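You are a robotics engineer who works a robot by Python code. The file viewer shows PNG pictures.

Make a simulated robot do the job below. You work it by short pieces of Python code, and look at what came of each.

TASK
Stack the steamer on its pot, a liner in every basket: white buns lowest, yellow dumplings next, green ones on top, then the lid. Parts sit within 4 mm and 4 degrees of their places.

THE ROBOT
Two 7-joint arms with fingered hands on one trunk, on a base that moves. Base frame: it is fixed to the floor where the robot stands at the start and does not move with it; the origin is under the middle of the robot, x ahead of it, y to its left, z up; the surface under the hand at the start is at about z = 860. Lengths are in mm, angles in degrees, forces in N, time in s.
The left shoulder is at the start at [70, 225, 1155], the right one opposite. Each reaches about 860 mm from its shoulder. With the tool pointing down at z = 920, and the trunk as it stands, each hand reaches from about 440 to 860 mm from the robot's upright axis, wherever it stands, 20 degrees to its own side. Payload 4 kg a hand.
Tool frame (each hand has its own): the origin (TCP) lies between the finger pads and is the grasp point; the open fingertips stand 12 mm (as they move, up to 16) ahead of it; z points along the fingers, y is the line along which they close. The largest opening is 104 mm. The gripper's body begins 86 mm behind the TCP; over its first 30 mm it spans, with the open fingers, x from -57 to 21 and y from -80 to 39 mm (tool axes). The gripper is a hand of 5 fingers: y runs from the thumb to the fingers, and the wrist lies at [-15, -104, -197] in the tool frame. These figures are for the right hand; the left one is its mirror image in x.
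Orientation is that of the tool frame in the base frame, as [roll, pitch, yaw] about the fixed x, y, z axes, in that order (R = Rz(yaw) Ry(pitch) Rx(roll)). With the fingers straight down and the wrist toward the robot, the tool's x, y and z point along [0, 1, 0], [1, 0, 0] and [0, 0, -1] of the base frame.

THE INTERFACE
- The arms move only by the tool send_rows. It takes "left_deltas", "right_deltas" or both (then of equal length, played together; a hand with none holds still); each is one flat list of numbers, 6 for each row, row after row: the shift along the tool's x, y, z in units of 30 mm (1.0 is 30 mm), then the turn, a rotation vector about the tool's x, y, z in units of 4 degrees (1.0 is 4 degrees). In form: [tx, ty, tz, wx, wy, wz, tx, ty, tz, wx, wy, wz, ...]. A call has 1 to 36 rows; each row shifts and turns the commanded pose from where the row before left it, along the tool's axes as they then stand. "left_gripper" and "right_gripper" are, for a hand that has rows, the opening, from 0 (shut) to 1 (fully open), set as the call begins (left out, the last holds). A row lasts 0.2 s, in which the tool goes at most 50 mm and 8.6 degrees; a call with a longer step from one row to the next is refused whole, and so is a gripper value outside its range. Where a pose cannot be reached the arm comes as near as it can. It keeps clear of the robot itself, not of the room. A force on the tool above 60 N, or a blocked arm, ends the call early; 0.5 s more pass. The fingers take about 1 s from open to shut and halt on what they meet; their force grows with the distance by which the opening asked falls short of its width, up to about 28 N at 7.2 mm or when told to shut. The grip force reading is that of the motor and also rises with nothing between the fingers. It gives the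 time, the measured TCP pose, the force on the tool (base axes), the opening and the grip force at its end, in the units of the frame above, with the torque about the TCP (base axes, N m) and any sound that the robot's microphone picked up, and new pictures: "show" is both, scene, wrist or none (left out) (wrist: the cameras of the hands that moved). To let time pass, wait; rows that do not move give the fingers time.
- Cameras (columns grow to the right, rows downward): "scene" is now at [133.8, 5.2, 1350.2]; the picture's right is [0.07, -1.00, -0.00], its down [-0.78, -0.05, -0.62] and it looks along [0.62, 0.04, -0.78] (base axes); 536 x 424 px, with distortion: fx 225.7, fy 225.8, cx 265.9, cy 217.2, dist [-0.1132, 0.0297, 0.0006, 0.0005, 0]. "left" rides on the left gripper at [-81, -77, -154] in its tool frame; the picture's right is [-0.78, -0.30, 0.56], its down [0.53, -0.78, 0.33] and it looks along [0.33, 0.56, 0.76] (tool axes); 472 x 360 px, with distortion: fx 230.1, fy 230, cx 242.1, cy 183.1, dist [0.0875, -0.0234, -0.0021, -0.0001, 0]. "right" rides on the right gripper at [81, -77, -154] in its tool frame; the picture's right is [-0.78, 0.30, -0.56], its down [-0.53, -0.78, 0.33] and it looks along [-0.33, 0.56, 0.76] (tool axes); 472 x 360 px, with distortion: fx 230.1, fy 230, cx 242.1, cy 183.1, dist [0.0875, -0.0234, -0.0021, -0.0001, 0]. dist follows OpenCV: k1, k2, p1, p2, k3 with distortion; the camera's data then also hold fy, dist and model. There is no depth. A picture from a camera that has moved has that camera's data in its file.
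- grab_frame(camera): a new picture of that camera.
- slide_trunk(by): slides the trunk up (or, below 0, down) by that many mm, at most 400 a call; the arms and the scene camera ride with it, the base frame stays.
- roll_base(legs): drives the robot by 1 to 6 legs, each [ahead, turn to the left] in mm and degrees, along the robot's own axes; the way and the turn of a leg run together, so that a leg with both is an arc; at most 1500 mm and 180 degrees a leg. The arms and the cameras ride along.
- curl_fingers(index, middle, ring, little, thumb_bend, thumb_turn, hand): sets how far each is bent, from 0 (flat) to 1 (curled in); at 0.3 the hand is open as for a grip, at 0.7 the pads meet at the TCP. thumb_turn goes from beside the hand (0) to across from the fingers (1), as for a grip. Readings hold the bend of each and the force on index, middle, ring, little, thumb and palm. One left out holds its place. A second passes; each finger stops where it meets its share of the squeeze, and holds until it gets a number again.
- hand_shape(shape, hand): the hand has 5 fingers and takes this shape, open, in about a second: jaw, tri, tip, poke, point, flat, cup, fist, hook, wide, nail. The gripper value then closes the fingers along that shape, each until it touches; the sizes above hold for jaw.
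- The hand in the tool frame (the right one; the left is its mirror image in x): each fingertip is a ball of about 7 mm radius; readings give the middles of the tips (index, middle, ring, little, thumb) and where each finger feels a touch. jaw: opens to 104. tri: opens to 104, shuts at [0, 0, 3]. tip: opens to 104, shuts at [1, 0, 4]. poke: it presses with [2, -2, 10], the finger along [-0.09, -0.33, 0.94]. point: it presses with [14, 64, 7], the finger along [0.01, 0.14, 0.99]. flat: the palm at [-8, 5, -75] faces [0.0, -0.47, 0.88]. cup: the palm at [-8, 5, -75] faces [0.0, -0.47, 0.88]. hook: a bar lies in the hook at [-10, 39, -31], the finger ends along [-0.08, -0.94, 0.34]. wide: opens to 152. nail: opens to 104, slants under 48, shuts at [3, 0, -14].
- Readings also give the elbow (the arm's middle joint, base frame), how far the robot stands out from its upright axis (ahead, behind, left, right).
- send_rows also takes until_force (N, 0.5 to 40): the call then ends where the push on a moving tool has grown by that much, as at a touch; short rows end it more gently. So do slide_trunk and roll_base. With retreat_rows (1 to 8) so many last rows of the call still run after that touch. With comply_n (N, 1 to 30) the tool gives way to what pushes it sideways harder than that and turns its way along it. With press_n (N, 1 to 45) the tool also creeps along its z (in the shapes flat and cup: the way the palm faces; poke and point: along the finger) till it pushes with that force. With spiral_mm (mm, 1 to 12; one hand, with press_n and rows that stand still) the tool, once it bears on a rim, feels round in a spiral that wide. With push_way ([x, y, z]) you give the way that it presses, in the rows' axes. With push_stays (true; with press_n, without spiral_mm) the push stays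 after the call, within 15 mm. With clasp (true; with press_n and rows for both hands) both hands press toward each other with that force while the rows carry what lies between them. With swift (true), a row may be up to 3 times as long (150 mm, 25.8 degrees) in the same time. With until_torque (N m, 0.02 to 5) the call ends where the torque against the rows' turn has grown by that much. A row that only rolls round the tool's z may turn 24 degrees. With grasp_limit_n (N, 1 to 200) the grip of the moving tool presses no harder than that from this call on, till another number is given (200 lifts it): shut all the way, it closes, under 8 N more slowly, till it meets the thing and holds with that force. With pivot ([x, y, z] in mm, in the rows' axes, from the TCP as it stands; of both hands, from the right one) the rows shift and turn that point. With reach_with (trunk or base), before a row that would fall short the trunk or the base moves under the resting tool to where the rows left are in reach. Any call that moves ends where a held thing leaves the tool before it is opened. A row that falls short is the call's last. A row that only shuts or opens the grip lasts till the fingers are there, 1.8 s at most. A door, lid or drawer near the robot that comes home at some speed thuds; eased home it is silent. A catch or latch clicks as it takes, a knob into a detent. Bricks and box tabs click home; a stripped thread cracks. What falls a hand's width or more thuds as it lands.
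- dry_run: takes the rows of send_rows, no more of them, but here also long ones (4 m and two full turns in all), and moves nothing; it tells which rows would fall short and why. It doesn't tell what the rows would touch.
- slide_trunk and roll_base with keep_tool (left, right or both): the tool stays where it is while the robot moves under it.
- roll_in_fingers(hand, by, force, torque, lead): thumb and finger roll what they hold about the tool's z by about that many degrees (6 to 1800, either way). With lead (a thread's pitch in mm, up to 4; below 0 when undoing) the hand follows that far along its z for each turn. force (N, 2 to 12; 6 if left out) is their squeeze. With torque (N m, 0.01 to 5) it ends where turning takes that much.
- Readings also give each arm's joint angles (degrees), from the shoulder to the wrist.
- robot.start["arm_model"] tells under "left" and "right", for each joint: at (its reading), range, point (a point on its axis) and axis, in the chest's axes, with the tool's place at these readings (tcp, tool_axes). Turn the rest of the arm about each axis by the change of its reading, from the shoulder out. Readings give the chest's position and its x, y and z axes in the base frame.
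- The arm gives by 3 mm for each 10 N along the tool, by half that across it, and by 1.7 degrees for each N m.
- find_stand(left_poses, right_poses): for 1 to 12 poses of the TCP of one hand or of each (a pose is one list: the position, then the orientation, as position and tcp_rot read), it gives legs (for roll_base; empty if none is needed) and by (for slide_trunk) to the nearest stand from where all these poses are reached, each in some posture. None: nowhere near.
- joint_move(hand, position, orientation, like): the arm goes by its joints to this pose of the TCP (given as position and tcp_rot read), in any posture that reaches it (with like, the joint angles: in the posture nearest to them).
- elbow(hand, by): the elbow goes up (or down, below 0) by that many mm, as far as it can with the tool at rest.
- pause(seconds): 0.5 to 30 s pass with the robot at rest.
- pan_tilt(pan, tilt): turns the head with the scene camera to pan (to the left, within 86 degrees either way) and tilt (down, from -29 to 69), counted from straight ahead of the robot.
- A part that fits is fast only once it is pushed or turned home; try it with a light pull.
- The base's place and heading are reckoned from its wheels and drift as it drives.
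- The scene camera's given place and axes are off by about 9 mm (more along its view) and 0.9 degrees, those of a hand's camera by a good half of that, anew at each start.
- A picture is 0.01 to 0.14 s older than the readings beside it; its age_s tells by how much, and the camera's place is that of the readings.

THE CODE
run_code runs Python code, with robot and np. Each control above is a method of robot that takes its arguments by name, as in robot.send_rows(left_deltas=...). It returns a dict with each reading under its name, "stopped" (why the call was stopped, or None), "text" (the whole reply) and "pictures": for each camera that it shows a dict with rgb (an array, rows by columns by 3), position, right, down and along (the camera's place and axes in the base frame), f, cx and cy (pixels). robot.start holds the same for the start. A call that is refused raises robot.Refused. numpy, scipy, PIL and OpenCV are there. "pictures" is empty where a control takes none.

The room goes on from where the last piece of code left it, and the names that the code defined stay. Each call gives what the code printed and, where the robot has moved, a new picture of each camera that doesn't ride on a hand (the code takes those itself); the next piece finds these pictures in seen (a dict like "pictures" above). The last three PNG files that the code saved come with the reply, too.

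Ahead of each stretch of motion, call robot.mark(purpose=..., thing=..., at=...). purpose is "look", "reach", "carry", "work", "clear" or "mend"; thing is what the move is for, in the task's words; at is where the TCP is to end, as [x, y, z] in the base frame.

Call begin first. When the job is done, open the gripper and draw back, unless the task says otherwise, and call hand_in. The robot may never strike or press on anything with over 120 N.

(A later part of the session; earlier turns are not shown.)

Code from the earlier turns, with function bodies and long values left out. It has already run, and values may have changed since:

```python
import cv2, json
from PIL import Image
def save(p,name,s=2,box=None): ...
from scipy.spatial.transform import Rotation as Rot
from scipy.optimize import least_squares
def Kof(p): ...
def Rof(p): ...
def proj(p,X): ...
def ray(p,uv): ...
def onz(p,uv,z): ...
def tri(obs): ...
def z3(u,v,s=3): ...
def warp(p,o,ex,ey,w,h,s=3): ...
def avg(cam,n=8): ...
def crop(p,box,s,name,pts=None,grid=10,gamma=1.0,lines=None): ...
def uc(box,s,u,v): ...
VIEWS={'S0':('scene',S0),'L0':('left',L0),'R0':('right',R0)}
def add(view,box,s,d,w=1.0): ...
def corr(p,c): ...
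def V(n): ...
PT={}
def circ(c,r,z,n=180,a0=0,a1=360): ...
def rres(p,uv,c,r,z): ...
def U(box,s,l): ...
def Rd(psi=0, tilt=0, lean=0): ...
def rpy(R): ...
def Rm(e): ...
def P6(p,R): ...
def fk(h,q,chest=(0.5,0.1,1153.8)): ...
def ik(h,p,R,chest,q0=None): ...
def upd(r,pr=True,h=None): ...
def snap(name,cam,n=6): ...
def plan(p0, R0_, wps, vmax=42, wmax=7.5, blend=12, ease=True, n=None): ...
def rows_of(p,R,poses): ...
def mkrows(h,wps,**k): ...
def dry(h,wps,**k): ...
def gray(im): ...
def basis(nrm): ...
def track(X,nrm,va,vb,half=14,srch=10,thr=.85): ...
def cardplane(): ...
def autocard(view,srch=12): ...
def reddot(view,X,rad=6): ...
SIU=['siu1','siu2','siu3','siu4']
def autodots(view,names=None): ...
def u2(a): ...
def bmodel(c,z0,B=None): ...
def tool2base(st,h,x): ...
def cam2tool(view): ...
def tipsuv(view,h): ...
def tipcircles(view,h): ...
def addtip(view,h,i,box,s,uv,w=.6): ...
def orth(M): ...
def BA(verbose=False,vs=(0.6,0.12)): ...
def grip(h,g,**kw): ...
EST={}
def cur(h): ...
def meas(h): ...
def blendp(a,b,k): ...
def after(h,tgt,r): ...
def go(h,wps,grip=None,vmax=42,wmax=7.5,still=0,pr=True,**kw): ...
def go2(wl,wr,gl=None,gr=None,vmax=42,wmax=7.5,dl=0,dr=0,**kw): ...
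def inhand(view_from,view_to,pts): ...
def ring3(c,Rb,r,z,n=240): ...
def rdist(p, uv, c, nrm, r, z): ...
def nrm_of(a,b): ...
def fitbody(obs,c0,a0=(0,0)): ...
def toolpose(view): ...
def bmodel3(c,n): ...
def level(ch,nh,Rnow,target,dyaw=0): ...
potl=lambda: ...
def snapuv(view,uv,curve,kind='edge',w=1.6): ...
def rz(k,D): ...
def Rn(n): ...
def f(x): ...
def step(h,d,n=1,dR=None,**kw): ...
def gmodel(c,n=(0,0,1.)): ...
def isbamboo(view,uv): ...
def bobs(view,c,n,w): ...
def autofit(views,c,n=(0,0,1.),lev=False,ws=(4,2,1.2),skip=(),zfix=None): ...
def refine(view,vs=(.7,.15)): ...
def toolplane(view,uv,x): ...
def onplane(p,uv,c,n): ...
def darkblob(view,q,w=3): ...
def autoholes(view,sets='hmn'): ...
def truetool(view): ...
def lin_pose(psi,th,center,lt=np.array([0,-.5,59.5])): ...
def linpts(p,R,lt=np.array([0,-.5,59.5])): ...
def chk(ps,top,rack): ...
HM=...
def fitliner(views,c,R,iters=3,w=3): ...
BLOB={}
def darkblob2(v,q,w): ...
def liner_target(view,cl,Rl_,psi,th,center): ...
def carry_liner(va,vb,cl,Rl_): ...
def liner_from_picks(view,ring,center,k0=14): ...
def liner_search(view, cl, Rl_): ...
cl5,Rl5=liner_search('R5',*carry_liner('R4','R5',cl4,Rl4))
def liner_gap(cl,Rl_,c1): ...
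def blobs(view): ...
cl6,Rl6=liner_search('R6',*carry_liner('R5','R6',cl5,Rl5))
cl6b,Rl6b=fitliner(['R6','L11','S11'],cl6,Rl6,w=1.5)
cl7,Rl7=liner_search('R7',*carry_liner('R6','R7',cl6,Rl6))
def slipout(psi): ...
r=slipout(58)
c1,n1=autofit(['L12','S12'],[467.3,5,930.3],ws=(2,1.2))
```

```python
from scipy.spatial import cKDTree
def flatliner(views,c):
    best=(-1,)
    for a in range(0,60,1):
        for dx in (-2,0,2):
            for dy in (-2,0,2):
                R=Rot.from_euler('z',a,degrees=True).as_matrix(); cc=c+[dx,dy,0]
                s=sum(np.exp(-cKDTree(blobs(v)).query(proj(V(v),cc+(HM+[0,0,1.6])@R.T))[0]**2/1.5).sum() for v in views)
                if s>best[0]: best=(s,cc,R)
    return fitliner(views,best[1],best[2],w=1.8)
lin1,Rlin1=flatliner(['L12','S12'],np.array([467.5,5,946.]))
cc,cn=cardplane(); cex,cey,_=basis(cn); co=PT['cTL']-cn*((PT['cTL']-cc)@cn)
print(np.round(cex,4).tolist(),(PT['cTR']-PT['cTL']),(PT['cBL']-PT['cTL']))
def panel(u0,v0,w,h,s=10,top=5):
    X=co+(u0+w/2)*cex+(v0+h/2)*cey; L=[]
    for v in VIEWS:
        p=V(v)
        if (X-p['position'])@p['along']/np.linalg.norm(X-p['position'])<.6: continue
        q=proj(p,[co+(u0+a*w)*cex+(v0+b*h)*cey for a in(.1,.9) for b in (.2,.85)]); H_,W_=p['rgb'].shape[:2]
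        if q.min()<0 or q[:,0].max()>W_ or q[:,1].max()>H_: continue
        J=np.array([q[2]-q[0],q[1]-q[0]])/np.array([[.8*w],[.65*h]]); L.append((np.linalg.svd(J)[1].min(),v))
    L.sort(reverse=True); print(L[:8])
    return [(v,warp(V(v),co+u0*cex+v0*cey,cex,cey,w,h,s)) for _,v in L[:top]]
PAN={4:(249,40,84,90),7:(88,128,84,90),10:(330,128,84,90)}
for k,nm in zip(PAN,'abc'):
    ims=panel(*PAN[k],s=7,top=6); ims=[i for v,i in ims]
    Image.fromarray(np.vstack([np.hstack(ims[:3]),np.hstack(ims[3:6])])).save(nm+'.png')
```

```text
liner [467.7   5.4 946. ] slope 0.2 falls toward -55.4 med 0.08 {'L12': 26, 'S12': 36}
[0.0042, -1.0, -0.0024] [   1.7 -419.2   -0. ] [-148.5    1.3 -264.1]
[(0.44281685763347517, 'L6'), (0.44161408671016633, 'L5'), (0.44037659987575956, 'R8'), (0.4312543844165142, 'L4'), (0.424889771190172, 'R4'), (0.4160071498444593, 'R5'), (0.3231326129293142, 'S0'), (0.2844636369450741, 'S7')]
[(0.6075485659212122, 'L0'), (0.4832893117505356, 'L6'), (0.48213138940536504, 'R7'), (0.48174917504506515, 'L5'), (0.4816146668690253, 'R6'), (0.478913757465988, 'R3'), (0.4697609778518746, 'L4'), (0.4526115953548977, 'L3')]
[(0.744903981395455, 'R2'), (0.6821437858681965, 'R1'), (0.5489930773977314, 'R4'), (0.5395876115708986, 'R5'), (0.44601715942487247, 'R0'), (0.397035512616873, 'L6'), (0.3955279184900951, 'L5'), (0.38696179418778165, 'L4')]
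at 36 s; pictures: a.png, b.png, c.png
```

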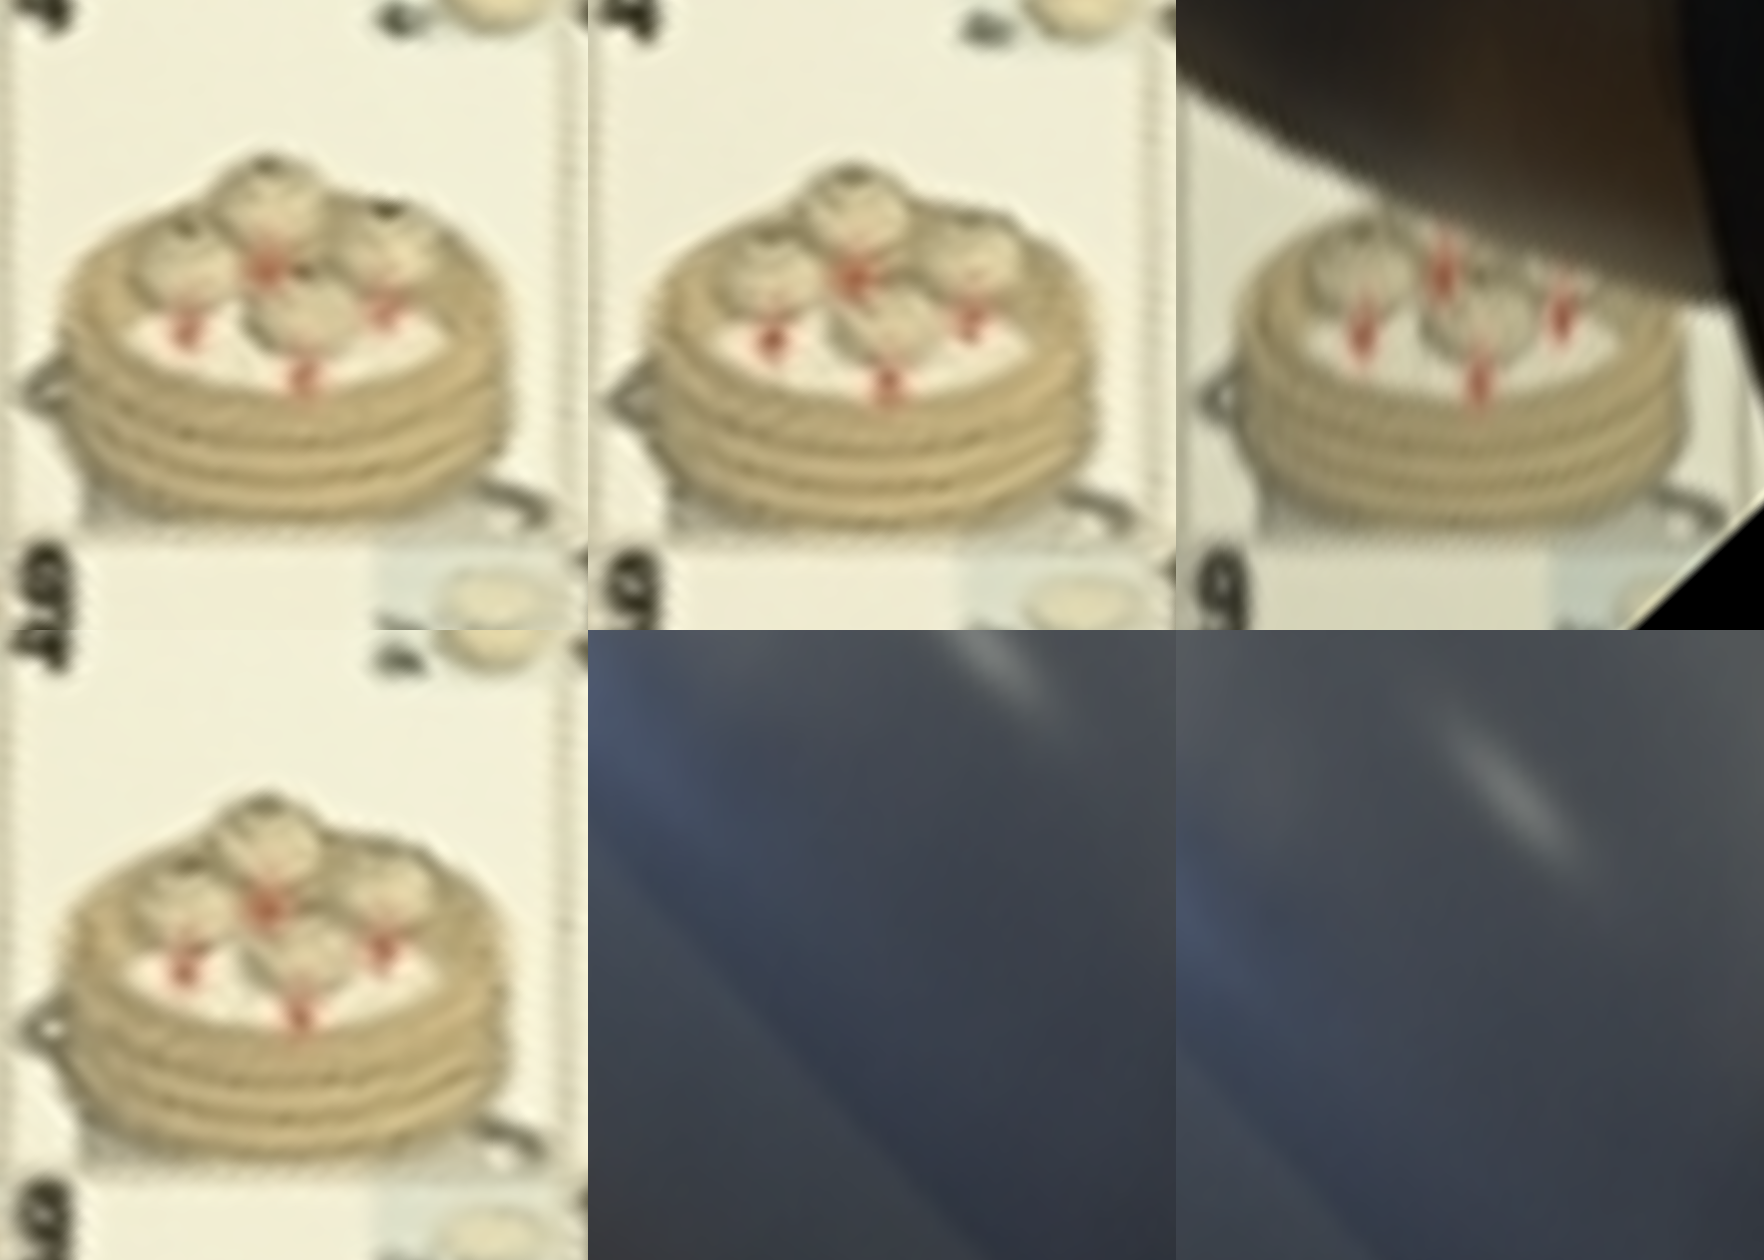

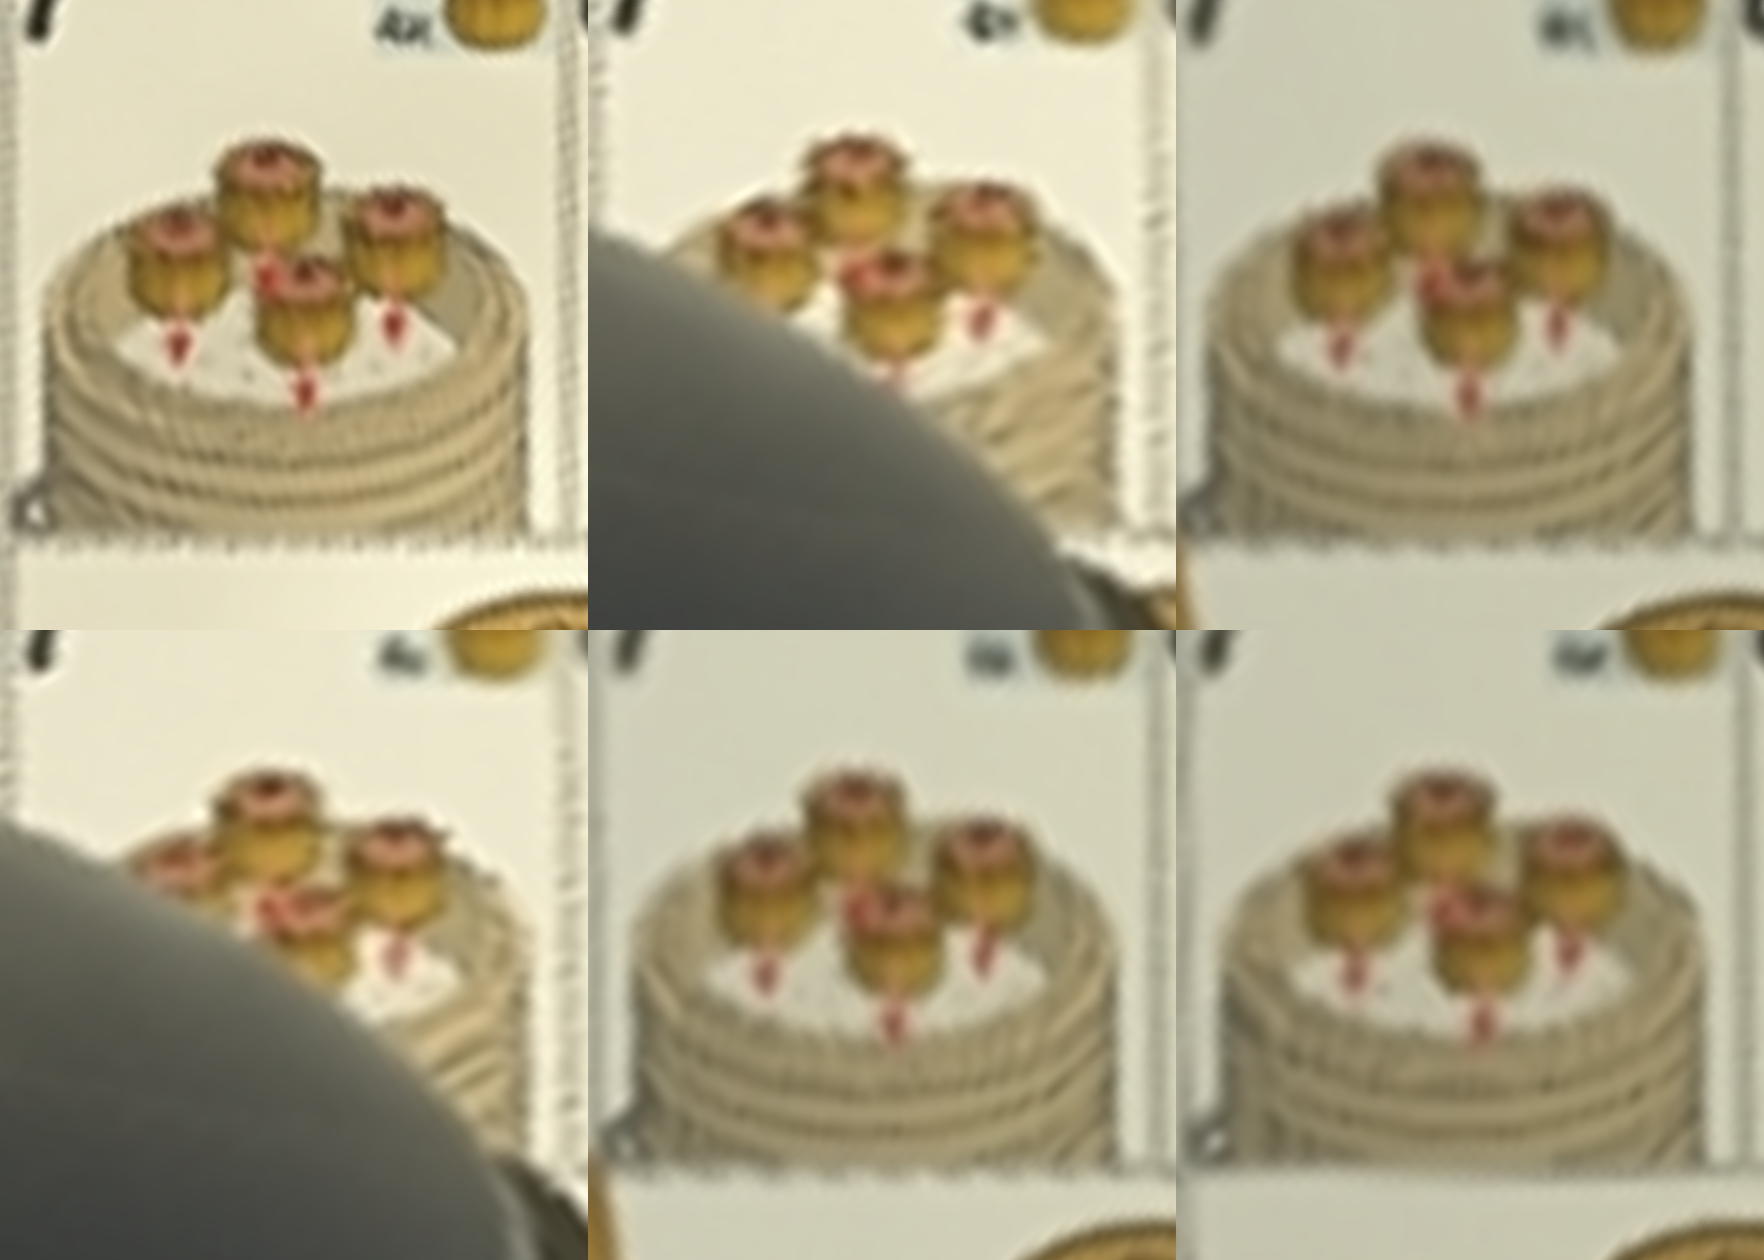

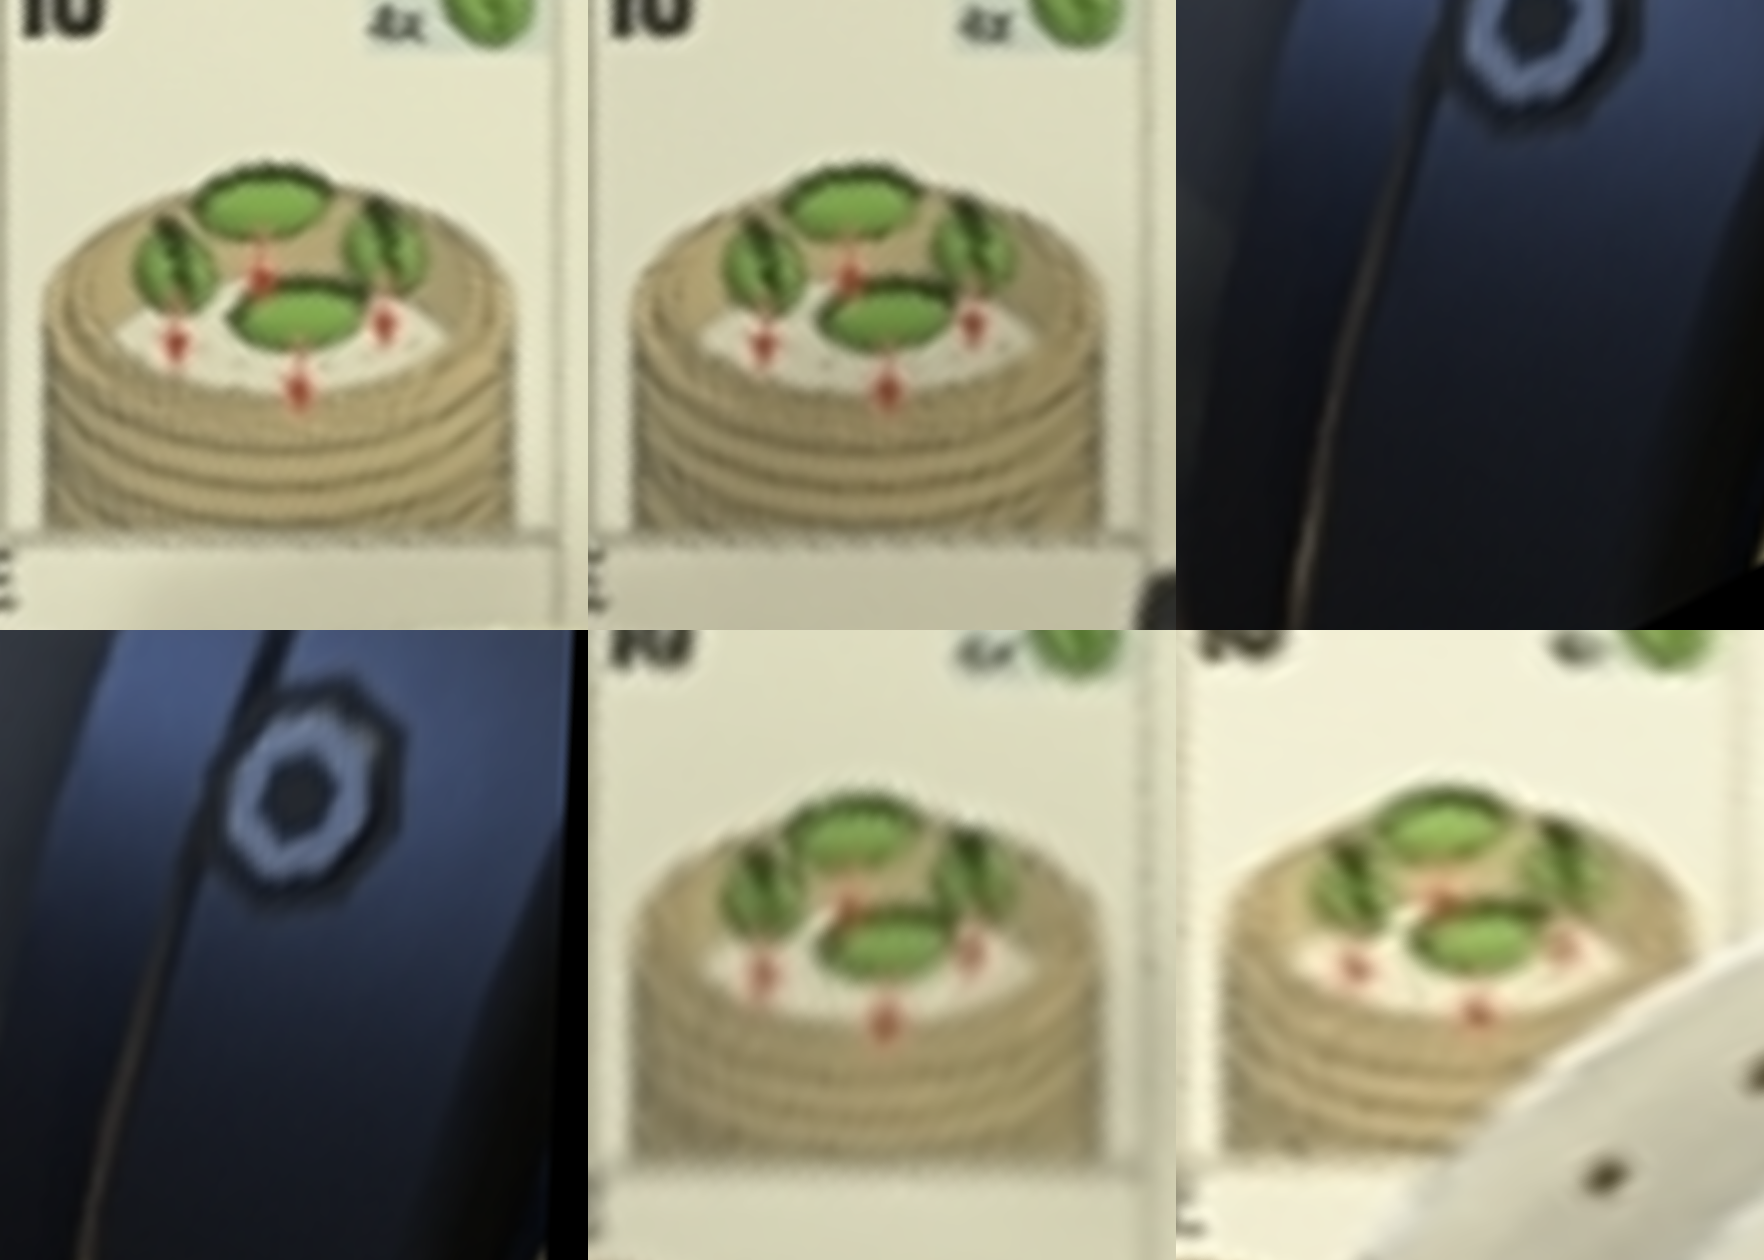

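```python
def ell_sil(p,c,rad,R=np.eye(3),n=48):
    A=R*np.array(rad); o=np.linalg.solve(A,p['position']-c); d=np.linalg.norm(o); u=o/d
    a=np.cross(u,[0.01,0.02,1.]); a/=np.linalg.norm(a); b=np.cross(u,a); t=np.linspace(0,2*np.pi,n,endpoint=False)
    return c+(u/d+np.sqrt(1-1/d**2)*(np.outer(np.cos(t),a)+np.outer(np.sin(t),b)))@A.T
def ell_res(p,uv,c,rad,R=np.eye(3)):
    Ai=np.linalg.inv(R*np.array(rad)); o=Ai@(p['position']-c); d=ray(p,uv)@Ai.T; d/=np.linalg.norm(d,axis=1)[:,None]
    q=o-d*(d@o)[:,None]; m=np.linalg.norm(q,axis=1); return (m-1)/np.linalg.norm((q/m[:,None])@Ai,axis=1)
def visible(v,X,m=12):
    p=V(v)
    if (X-p['position'])@p['along']/np.linalg.norm(X-p['position'])<.55: return False
    q=proj(p,X)[0]; H_,W_=p['rgb'].shape[:2]; return m<q[0]<W_-m and m<q[1]<H_-m
def tiles(items,name,half=34,size=300,cols=5):
    T=[]
    for v,X,lines in items:
        p=V(v); q=proj(p,X)[0]; hw=int(half*230/((X-p['position'])@p['along']))+1; s=max(2,int(round(size/(2*hw))))
        im=crop(p,(int(q[0])-hw,int(q[1])-hw,int(q[0])+hw,int(q[1])+hw),s,None,grid=0,lines=[proj(p,l) for l in lines] if lines else None,gamma=.85); im=cv2.resize(im,(size,size)); cv2.putText(im,v,(4,16),0,.55,(255,0,0),2); T.append(im)
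    while len(T)%cols: T.append(np.zeros_like(T[0]))
    Image.fromarray(np.vstack([np.hstack(T[i:i+cols]) for i in range(0,len(T),cols)])).save(name)
S=V('S0'); F={}
F['b0']=onz(S,uc((85,150),6,1295,818),873)[0]; F['g0']=onz(S,uc((85,150),6,1057,798),873)[0]
for n,q in dict(b1=(391,472),b2=(577,1124),b3=(1012,1060),g1=(603,615),g2=(845,708),g3=(1025,720)).items(): F[n]=onz(S,uc((280,140),8,*q),880)[0]
print(F)
for k in F: print(k,[v for v in VIEWS if v[0]!='S' and visible(v,F[k])])
its=[(v,F[k],[ell_sil(V(v),F[k],[21.5,21.5,14])]) for k in ('b0','b1','b2','b3') for v in VIEWS if (v[0]!='S' or v in('S0','S7')) and visible(v,F[k]) and v not in ('L8','L9','L10','L11','L12','L5','R7')]
tiles(its,'a.png',cols=6,size=270)
```

```text
{'b0': array([339.8, -64. , 873. ]), 'g0': array([342. ,  25.6, 873. ]), 'b1': array([ 610.7, -155.1,  880. ]), 'b2': array([ 357. , -181.6,  880. ]), 'b3': array([ 383. , -320.7,  880. ]), 'g1': array([ 547.6, -223.3,  880. ]), 'g2': array([ 512.7, -302. ,  880. ]), 'g3': array([ 512. , -367.2,  880. ])}
b0 ['L4', 'L5', 'L6', 'L7', 'L8', 'L9', 'L10', 'L11', 'L12']
g0 ['L1', 'L3', 'L4', 'L5', 'L6', 'L7', 'L8', 'L9', 'L10', 'L11', 'L12']
b1 ['R0', 'L4', 'L5', 'L6', 'L7', 'R1', 'R2', 'L8', 'L9', 'L10', 'L11', 'L12']
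b2 ['L4', 'L5', 'L6']
b3 ['R0']
g1 ['R0', 'L4', 'L5', 'L6', 'R1', 'R2']
g2 ['R0', 'L4', 'L5', 'L6', 'R1', 'R2']
g3 ['R0', 'L4', 'R1']
at 36 s; pictures: a.png
```

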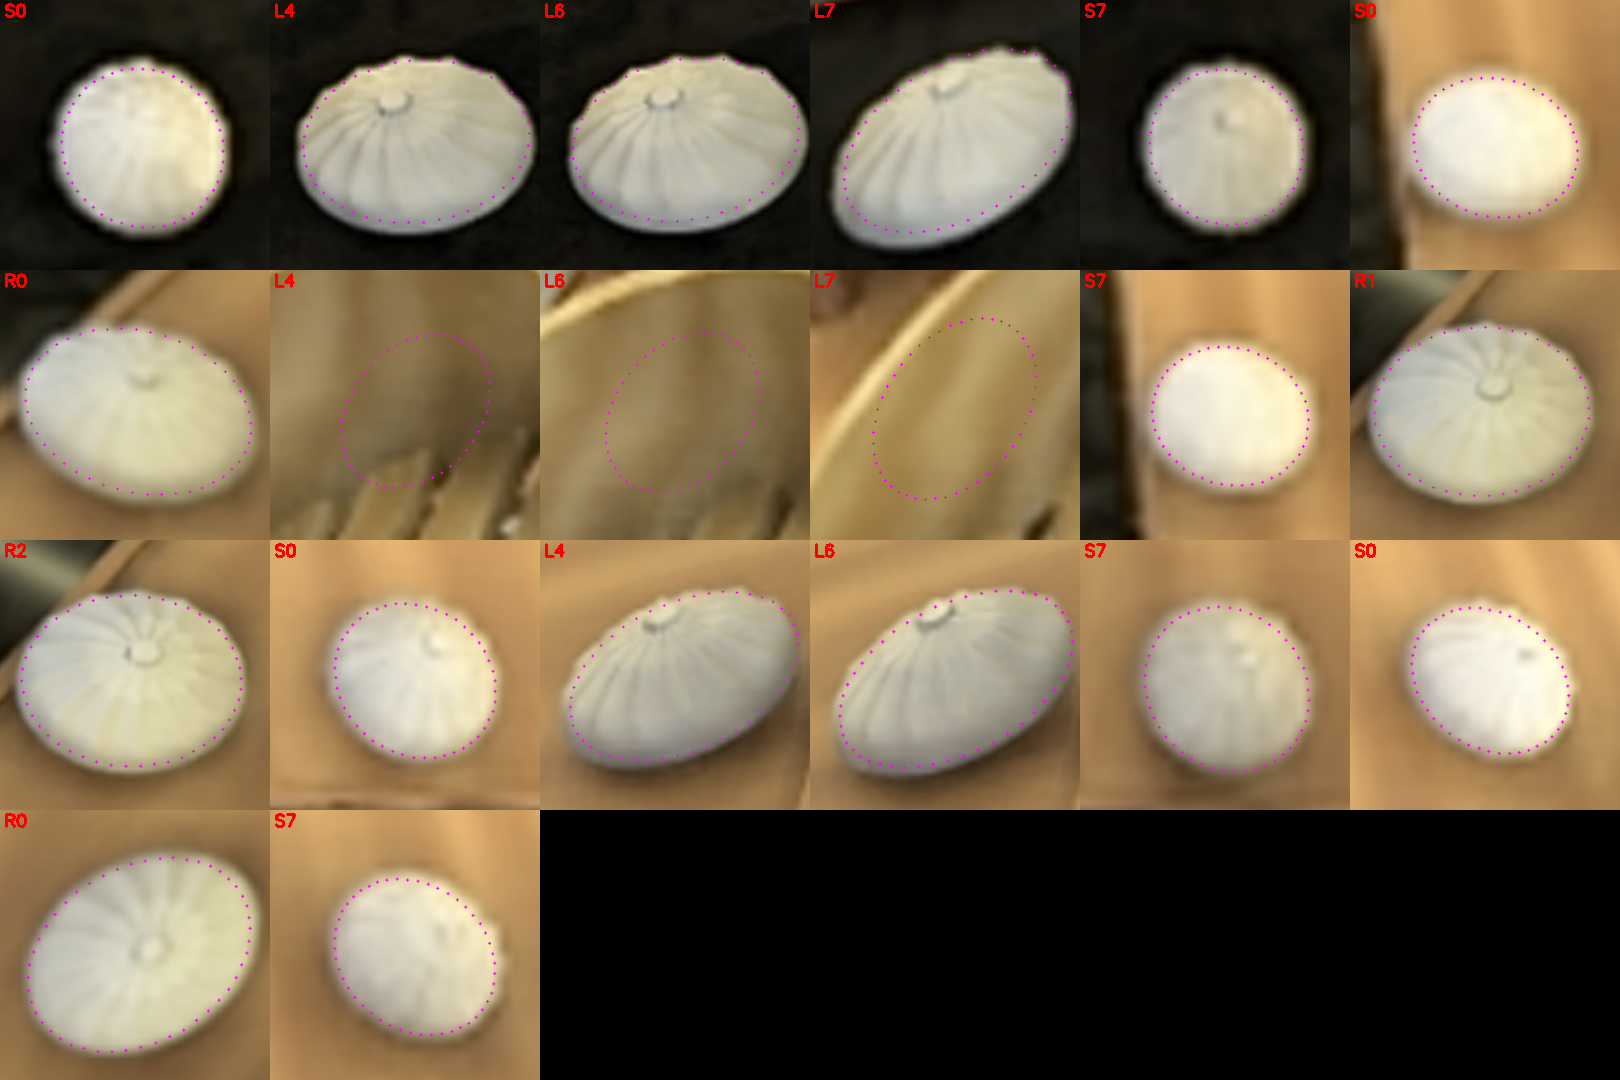

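```python
def Rz(a): return Rot.from_euler('z',a,degrees=True).as_matrix()
def fitell(views,c,rad,yaw=0,free='',ws=(2.5,1.5,1.2),R0=None,mask=None,z=None,pr=True):
    x=np.r_[c,rad,yaw+1e-3]; R0=np.eye(3) if R0 is None else R0; rad=np.array(rad,float)
    def un(x):
        r_=x[3:6].copy() if 'r' in free else rad
        if 'r' in free and rad[0]==rad[1]: r_[1]=r_[0]
        return x[:3],r_,Rz(x[6] if 'y' in free else yaw)@R0
    for w in ws:
        ob=[]
        for v in views:
            p=V(v); cv_=proj(p,ell_sil(p,*un(x),n=240)); uv=cv_[2:-2:7]; H_,W_=p['rgb'].shape[:2]
            uv=uv[(uv[:,0]>4)&(uv[:,0]<W_-5)&(uv[:,1]>4)&(uv[:,1]<H_-5)]
            if mask is not None: uv=uv[mask(v,uv,proj(p,x[:3])[0])]
            if len(uv): ob.append((p,snapuv(v,uv,cv_,w=w if v[0]!='S' else min(w,1.1)),230/np.linalg.norm(x[:3]-p['position'])))
        f=lambda x:np.concatenate([ell_res(p,uv,*un(x))*k for p,uv,k in ob]+[(x[3:6]-rad)*.05,[(x[6]-yaw)*.002],[0 if z is None else (x[2]-z[0])/z[1]*.5]])
        o=least_squares(f,x,loss='cauchy',f_scale=.5); x=o.x
    if pr: print(views,'c',x[:3],'rad',un(x)[1],'yaw',round(x[6],1),'med',round(float(np.median(np.abs(o.fun))),2),len(o.fun))
    return un(x)+(x[6],)
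E={}
for k,vs in dict(b0=['S0','S7','L4','L6','L7'],b1=['S0','S7','R0','R1','R2'],b2=['S0','S7','L4','L6'],b3=['S0','S7','R0']).items():
    print(k,end=' '); E[k]=fitell(vs,F[k],[22.5,22.5,14.5],free='r')
for k,(vs,y) in dict(g0=(['S0','S7','L1','L3','L7'],0),g1=(['S0','S7','R0','R1','R2'],90),g2=(['S0','S7','R0','R1','L4','L6'],0),g3=(['S0','S7','R0','L4'],0)).items():
    print(k,end=' '); E[k]=fitell(vs,F[k],[26,13.5,12],yaw=y,free='ry',ws=(3,3,2,1.5))
its=[(v,E[k][0],[ell_sil(V(v),*E[k][:3])]) for k,vs in dict(g0=['S0','L1','L3','L7'],g1=['S0','R0','R1','R2'],g2=['S0','R0','R1','L4'],g3=['S0','R0','L4','R1']).items() for v in vs]
tiles(its,'a.png',cols=4,size=340)
print([ (k,PT[k]) for k in SIU+['cBL','rackBL','rackBR']])
```

```text
b0 ['S0', 'S7', 'L4', 'L6', 'L7'] c [340.5 -63.9 870.5] rad [22.8 22.8 16.5] yaw 0.0 med 0.11 175
b1 ['S0', 'S7', 'R0', 'R1', 'R2'] c [ 610.3 -155.3  880. ] rad [22.5 22.5 14.1] yaw 0.0 med 0.11 175
b2 ['S0', 'S7', 'L4', 'L6'] c [ 358.  -181.7  879.2] rad [22.  22.  16.4] yaw 0.0 med 0.12 141
b3 ['S0', 'S7', 'R0'] c [ 383.6 -321.2  879.6] rad [22.2 22.2 15.3] yaw 0.0 med 0.07 107
g0 ['S0', 'S7', 'L1', 'L3', 'L7'] c [343.7  25.8 868.4] rad [26.1 14.2 13.1] yaw -5.5 med 0.17 175
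g1 ['S0', 'S7', 'R0', 'R1', 'R2'] c [ 548.8 -223.6  884.1] rad [23.6 13.1 -0. ] yaw 89.8 med 0.26 175
g2 ['S0', 'S7', 'R0', 'R1', 'L4', 'L6'] c [ 514.7 -304.8  875.8] rad [25.7 11.1 13.8] yaw -3.0 med 0.34 209
g3 ['S0', 'S7', 'R0', 'L4'] c [ 515.2 -369.9  877.7] rad [23.1 12.3 14.1] yaw 4.7 med 0.33 141
[('siu1', array([626.6, -84.6, 890. ])), ('siu2', array([ 469.3, -154.2,  897.6])), ('siu3', array([ 455.7, -246.3,  897.8])), ('siu4', array([ 352. , -383.5,  897.6])), ('cBL', array([722.9,  96.2, 861.2])), ('rackBL', array([ 592.8, -216.6,  868.9])), ('rackBR', array([ 592.6, -325.4,  868.7]))]
at 36 s; pictures: a.png
```

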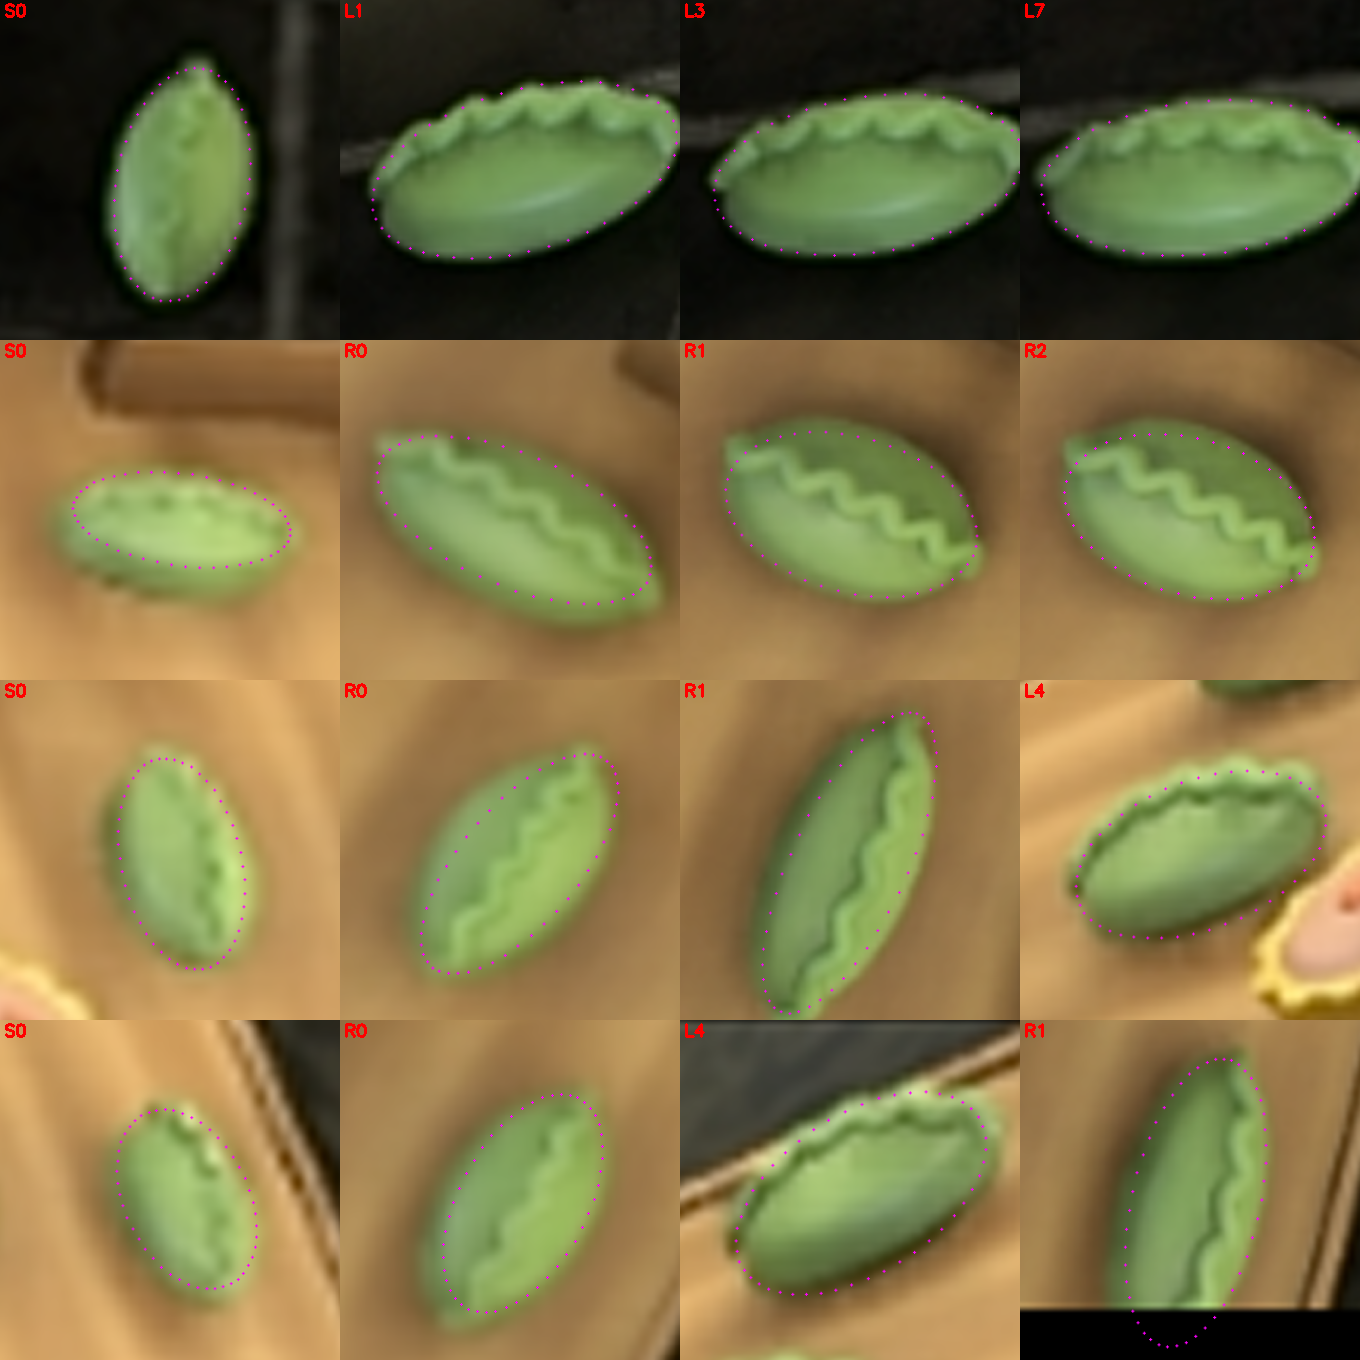

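```python
def Rp(psi,lean=0,tilt=0):
    # lean>0: the fingers point toward tool +x
    return Rd(psi,tilt,lean)
print(Rp(45,12)[:,2],Rd(45)[:,0])
EST['right']=blendp(EST['right'],truetool('R8'),.6)
TIPC=np.array([0.5,0,3.3])
def pinch_pose(c,R): return np.array(c,float)-R@TIPC
b2=np.array([358,-181.6,879.0]); Rg=Rp(45,10)
robot.mark(purpose='reach',thing='white bun',at=pinch_pose(b2,Rg).tolist())
w=[(np.array([385,-150,1020.]),Rp(50,5,25)),(pinch_pose(b2,Rg)+[0,0,48],Rg)]
dry('right',w+[(pinch_pose(b2,Rg),Rg)])
```

```text
[-0.1  0.1 -1. ] [-0.7  0.7  0. ]
every row is in reach
right fingertips at the last pose, as now bent (base frame): [[363.0, -166.0, 879.0], [374.0, -179.0, 876.0], [378.0, -211.0, 931.0], [386.0, -221.0, 936.0], [348.0, -192.0, 878.0]]
at 36 s; pictures: scene
```

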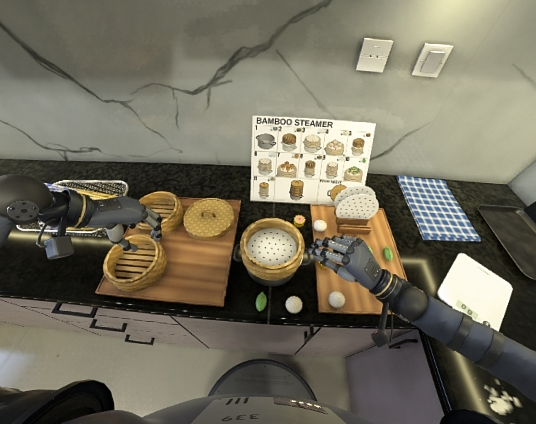

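```python
r=upd(robot.hand_shape(shape='tip',hand='right'),h='right'); print(r['right_fingertips'])
r=go('right',w,grip=0.57); print(r['right_fingertips'],r['right_joint angles'])
R9=snap('R9','right'); S13=snap('S13','scene'); autocard('R9',8); autodots('R9',['siu2','siu3']); refine('R9')
crop(V('R9'),(0,0,472,360),3,'a.png',grid=20,lines=[proj(V('R9'),ell_sil(V('R9'),E['b2'][0],[22.3,22.3,15.5]))]+tipcircles('R9','right'),gamma=.75)
crop(V('S13'),(290,240,420,370),8,'b.png',gamma=.7)
```

```text
t 37.4 stopped: None
  right [403.3, -94.0, 1046.2] [113.3, 5.5, 148.2] F [0.4, 0.0, -0.4] T [0.0, 0.01, -0.01] w 98.1 gf 0.0 ff [0.1, 0.0, 0.0, 0.0, 0.0, 0.0] elb [94.6, -508.7, 1117.7]
[[1.8, 57.6, 3.2], [-9.9, -2.9, -44.7], [-24.5, -6.7, -54.2], [-35.3, -8.7, -62.3], [-0.2, -57.6, 1.3]]
t 40.1 stopped: None
  right [358.8, -183.1, 928.6] [179.9, -10.0, 135.1] F [-1.0, -0.2, -0.8] T [0.0, 0.01, 0.05] w 60.6 gf 0.0 ff [0.0, 0.0, 0.1, 0.0, 0.0, 0.0] elb [146.0, -538.2, 1208.0]
[[-0.1, 35.3, 3.6], [-9.1, -4.0, -47.4], [-24.5, -6.7, -54.2], [-35.9, -8.0, -61.5], [0.0, -38.1, 3.5]] [43.1, 73.8, -75.1, 130.2, 59.8, -37.3, 17.2]
R9 card matches 15
R9 adj [0.19, 0.05, -0.17, 0.07, 0.11, 0.12] 15
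at 40 s; pictures: scene, a.png, b.png
```

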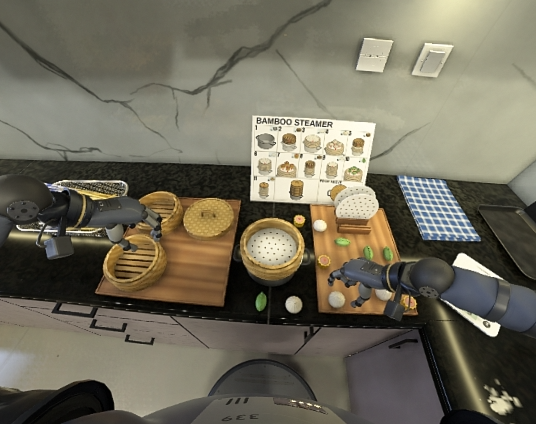

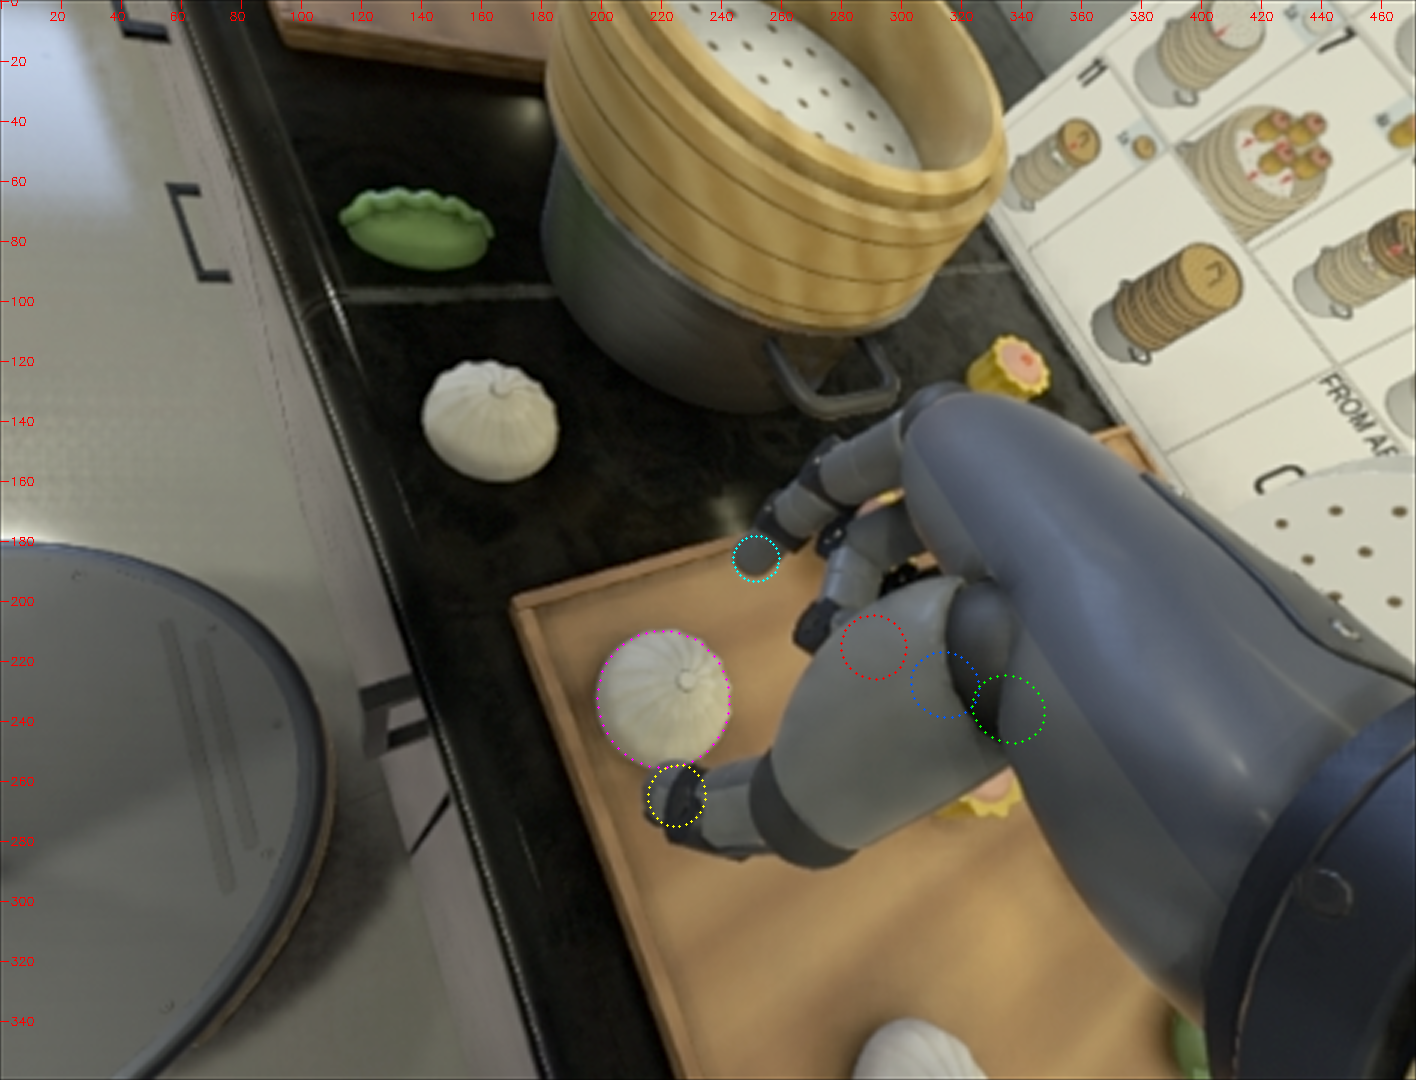

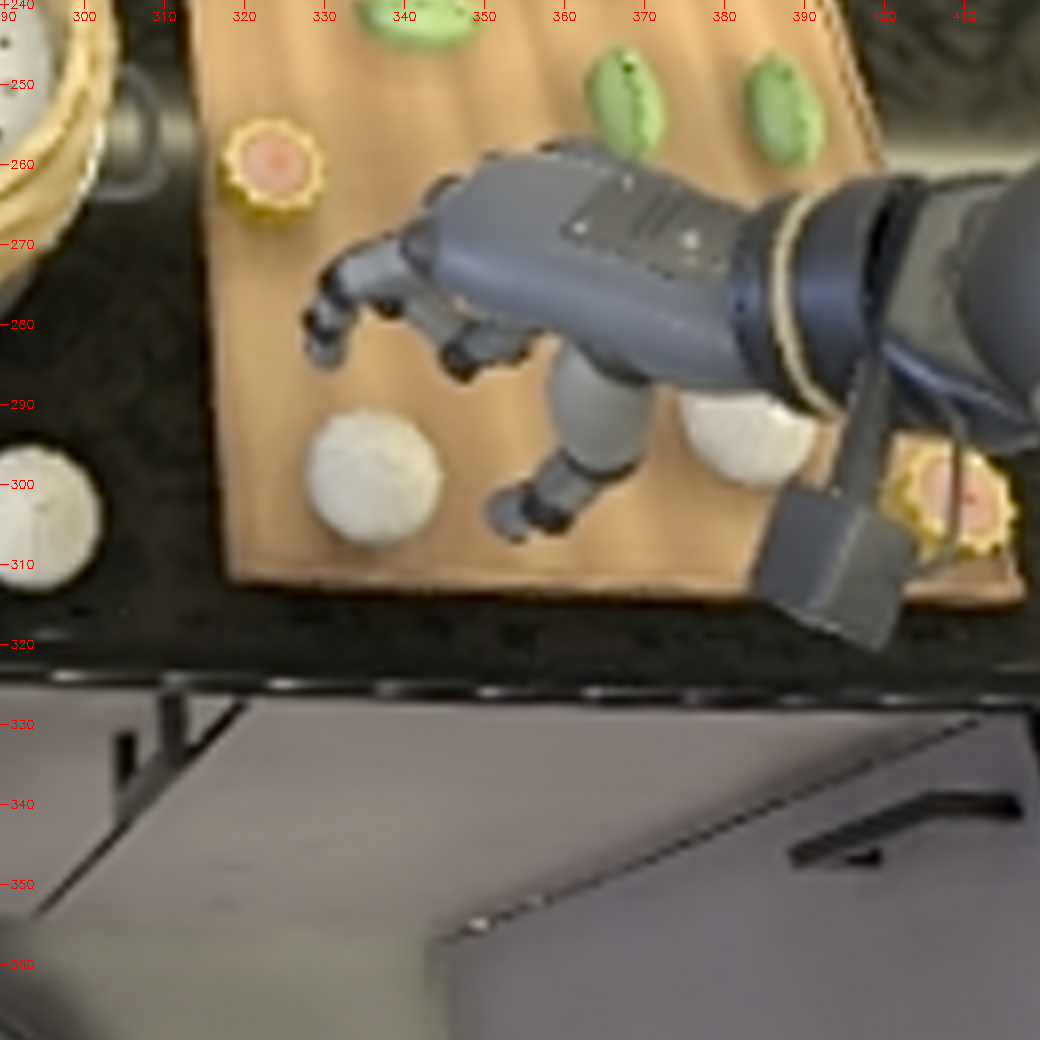

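```python
for nm,q,q2,x in (('mid DIP',(812,627),(460,358),-9),('mid PIP',(832,538),(388,303),-9),('idx DIP',(765,520),(318,322),0),('idx PIP',(824,462),(338,285),3),('thumb IP',(682,800),(545,510),0),('thumb MCP',(790,815),(605,465),0),('idx MCP',(925,410),(420,243),8)):
    X,e=tri([(V('R9'),z3(*q)),(V('S13'),uc((290,240),8,*q2))]); pt,Rt=truetool('R9'); print(nm,Rt.T@(X-pt),e,toolplane('R9',[z3(*q)],x+7)[0])
print(fitell(['S0','S7','L4','L6','R9'],E['b2'][0],[22.3,22.3,15.5],free='r')[0])
print(tri([(V('R9'),z3(686,681)),(V('S0'),uc((280,140),8,598,1090))]))
```

```text
mid DIP [ -4.8   2.7 -31.3] [array([1.5, 0.1]), array([-0.2,  0.4])] [ -2.    0.4 -34.4]
mid PIP [ -3.3  29.8 -30.7] [array([0.5, 0.1]), array([-0.1,  0.1])] [ -2.   28.1 -32.9]
idx DIP [ 3.7 42.9 -6.1] [array([ 1.8, -0.1]), array([-0.3,  0.6])] [  7.   38.7 -10.5]
idx PIP [  9.8  43.6 -37.3] [array([0.3, 0. ]), array([-0. ,  0.1])] [ 10.   43.  -38.4]
thumb IP [  9.8 -44.9 -22.1] [array([ 1.4, -0.4]), array([-0. ,  0.4])] [  7.  -43.6 -15.8]
thumb MCP [  5.  -47.4 -52.1] [array([-0.1,  0. ]), array([-0., -0.])] [  7.  -48.3 -55.5]
idx MCP [ 13.   30.7 -78.8] [array([3.3, 0.3]), array([-0.5,  0.6])] [ 15.   29.2 -79. ]
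['S0', 'S7', 'L4', 'L6', 'R9'] c [ 357.9 -181.6  879.3] rad [22.3 22.3 15.9] yaw 0.0 med 0.17 175
[ 357.9 -181.6  879.3]
(array([ 358.6, -181.7,  898.8]), [array([ 0.4, -0.2]), array([-0. ,  0.2])])
at 40 s; pictures: none, as the robot has not moved
```

```python
EST['right']=blendp(EST['right'],truetool('R9'),.6)
r=go('right',[(pinch_pose(b2,Rg),Rg)],vmax=20)
if r['stopped'] is None and np.linalg.norm(r['right_ft_force'])<2.2:
    r=grip('right',0.0,grasp_limit_n=5)
R10=snap('R10','right'); autocard('R10',8); refine('R10'); print(truetool('R10')[0])
crop(V('R10'),(160,150,320,300),7,'a.png',grid=20,lines=[proj(V('R10'),ell_sil(V('R10'),E['b2'][0],[22.3,22.3,15.5]))],gamma=.75)
```

```text
t 41.2 stopped: None
  right [359.0, -182.8, 883.8] [179.9, -10.0, 135.1] F [1.0, -0.3, 2.6] T [-0.08, 0.1, 0.03] w 60.2 gf 0.1 ff [0.0, 0.1, 0.1, 0.1, 3.0, 0.0] elb [155.8, -531.2, 1187.6]
   right_touch [None, None, None, None, [-3.1, -42.1, 11.2]]
R10 card matches 9
R10 adj [0.29, -0.02, -0.4, 0.15, 0.21, 0.12] 9
[ 358.7 -182.1  882.7]
at 41 s; pictures: scene, a.png
```

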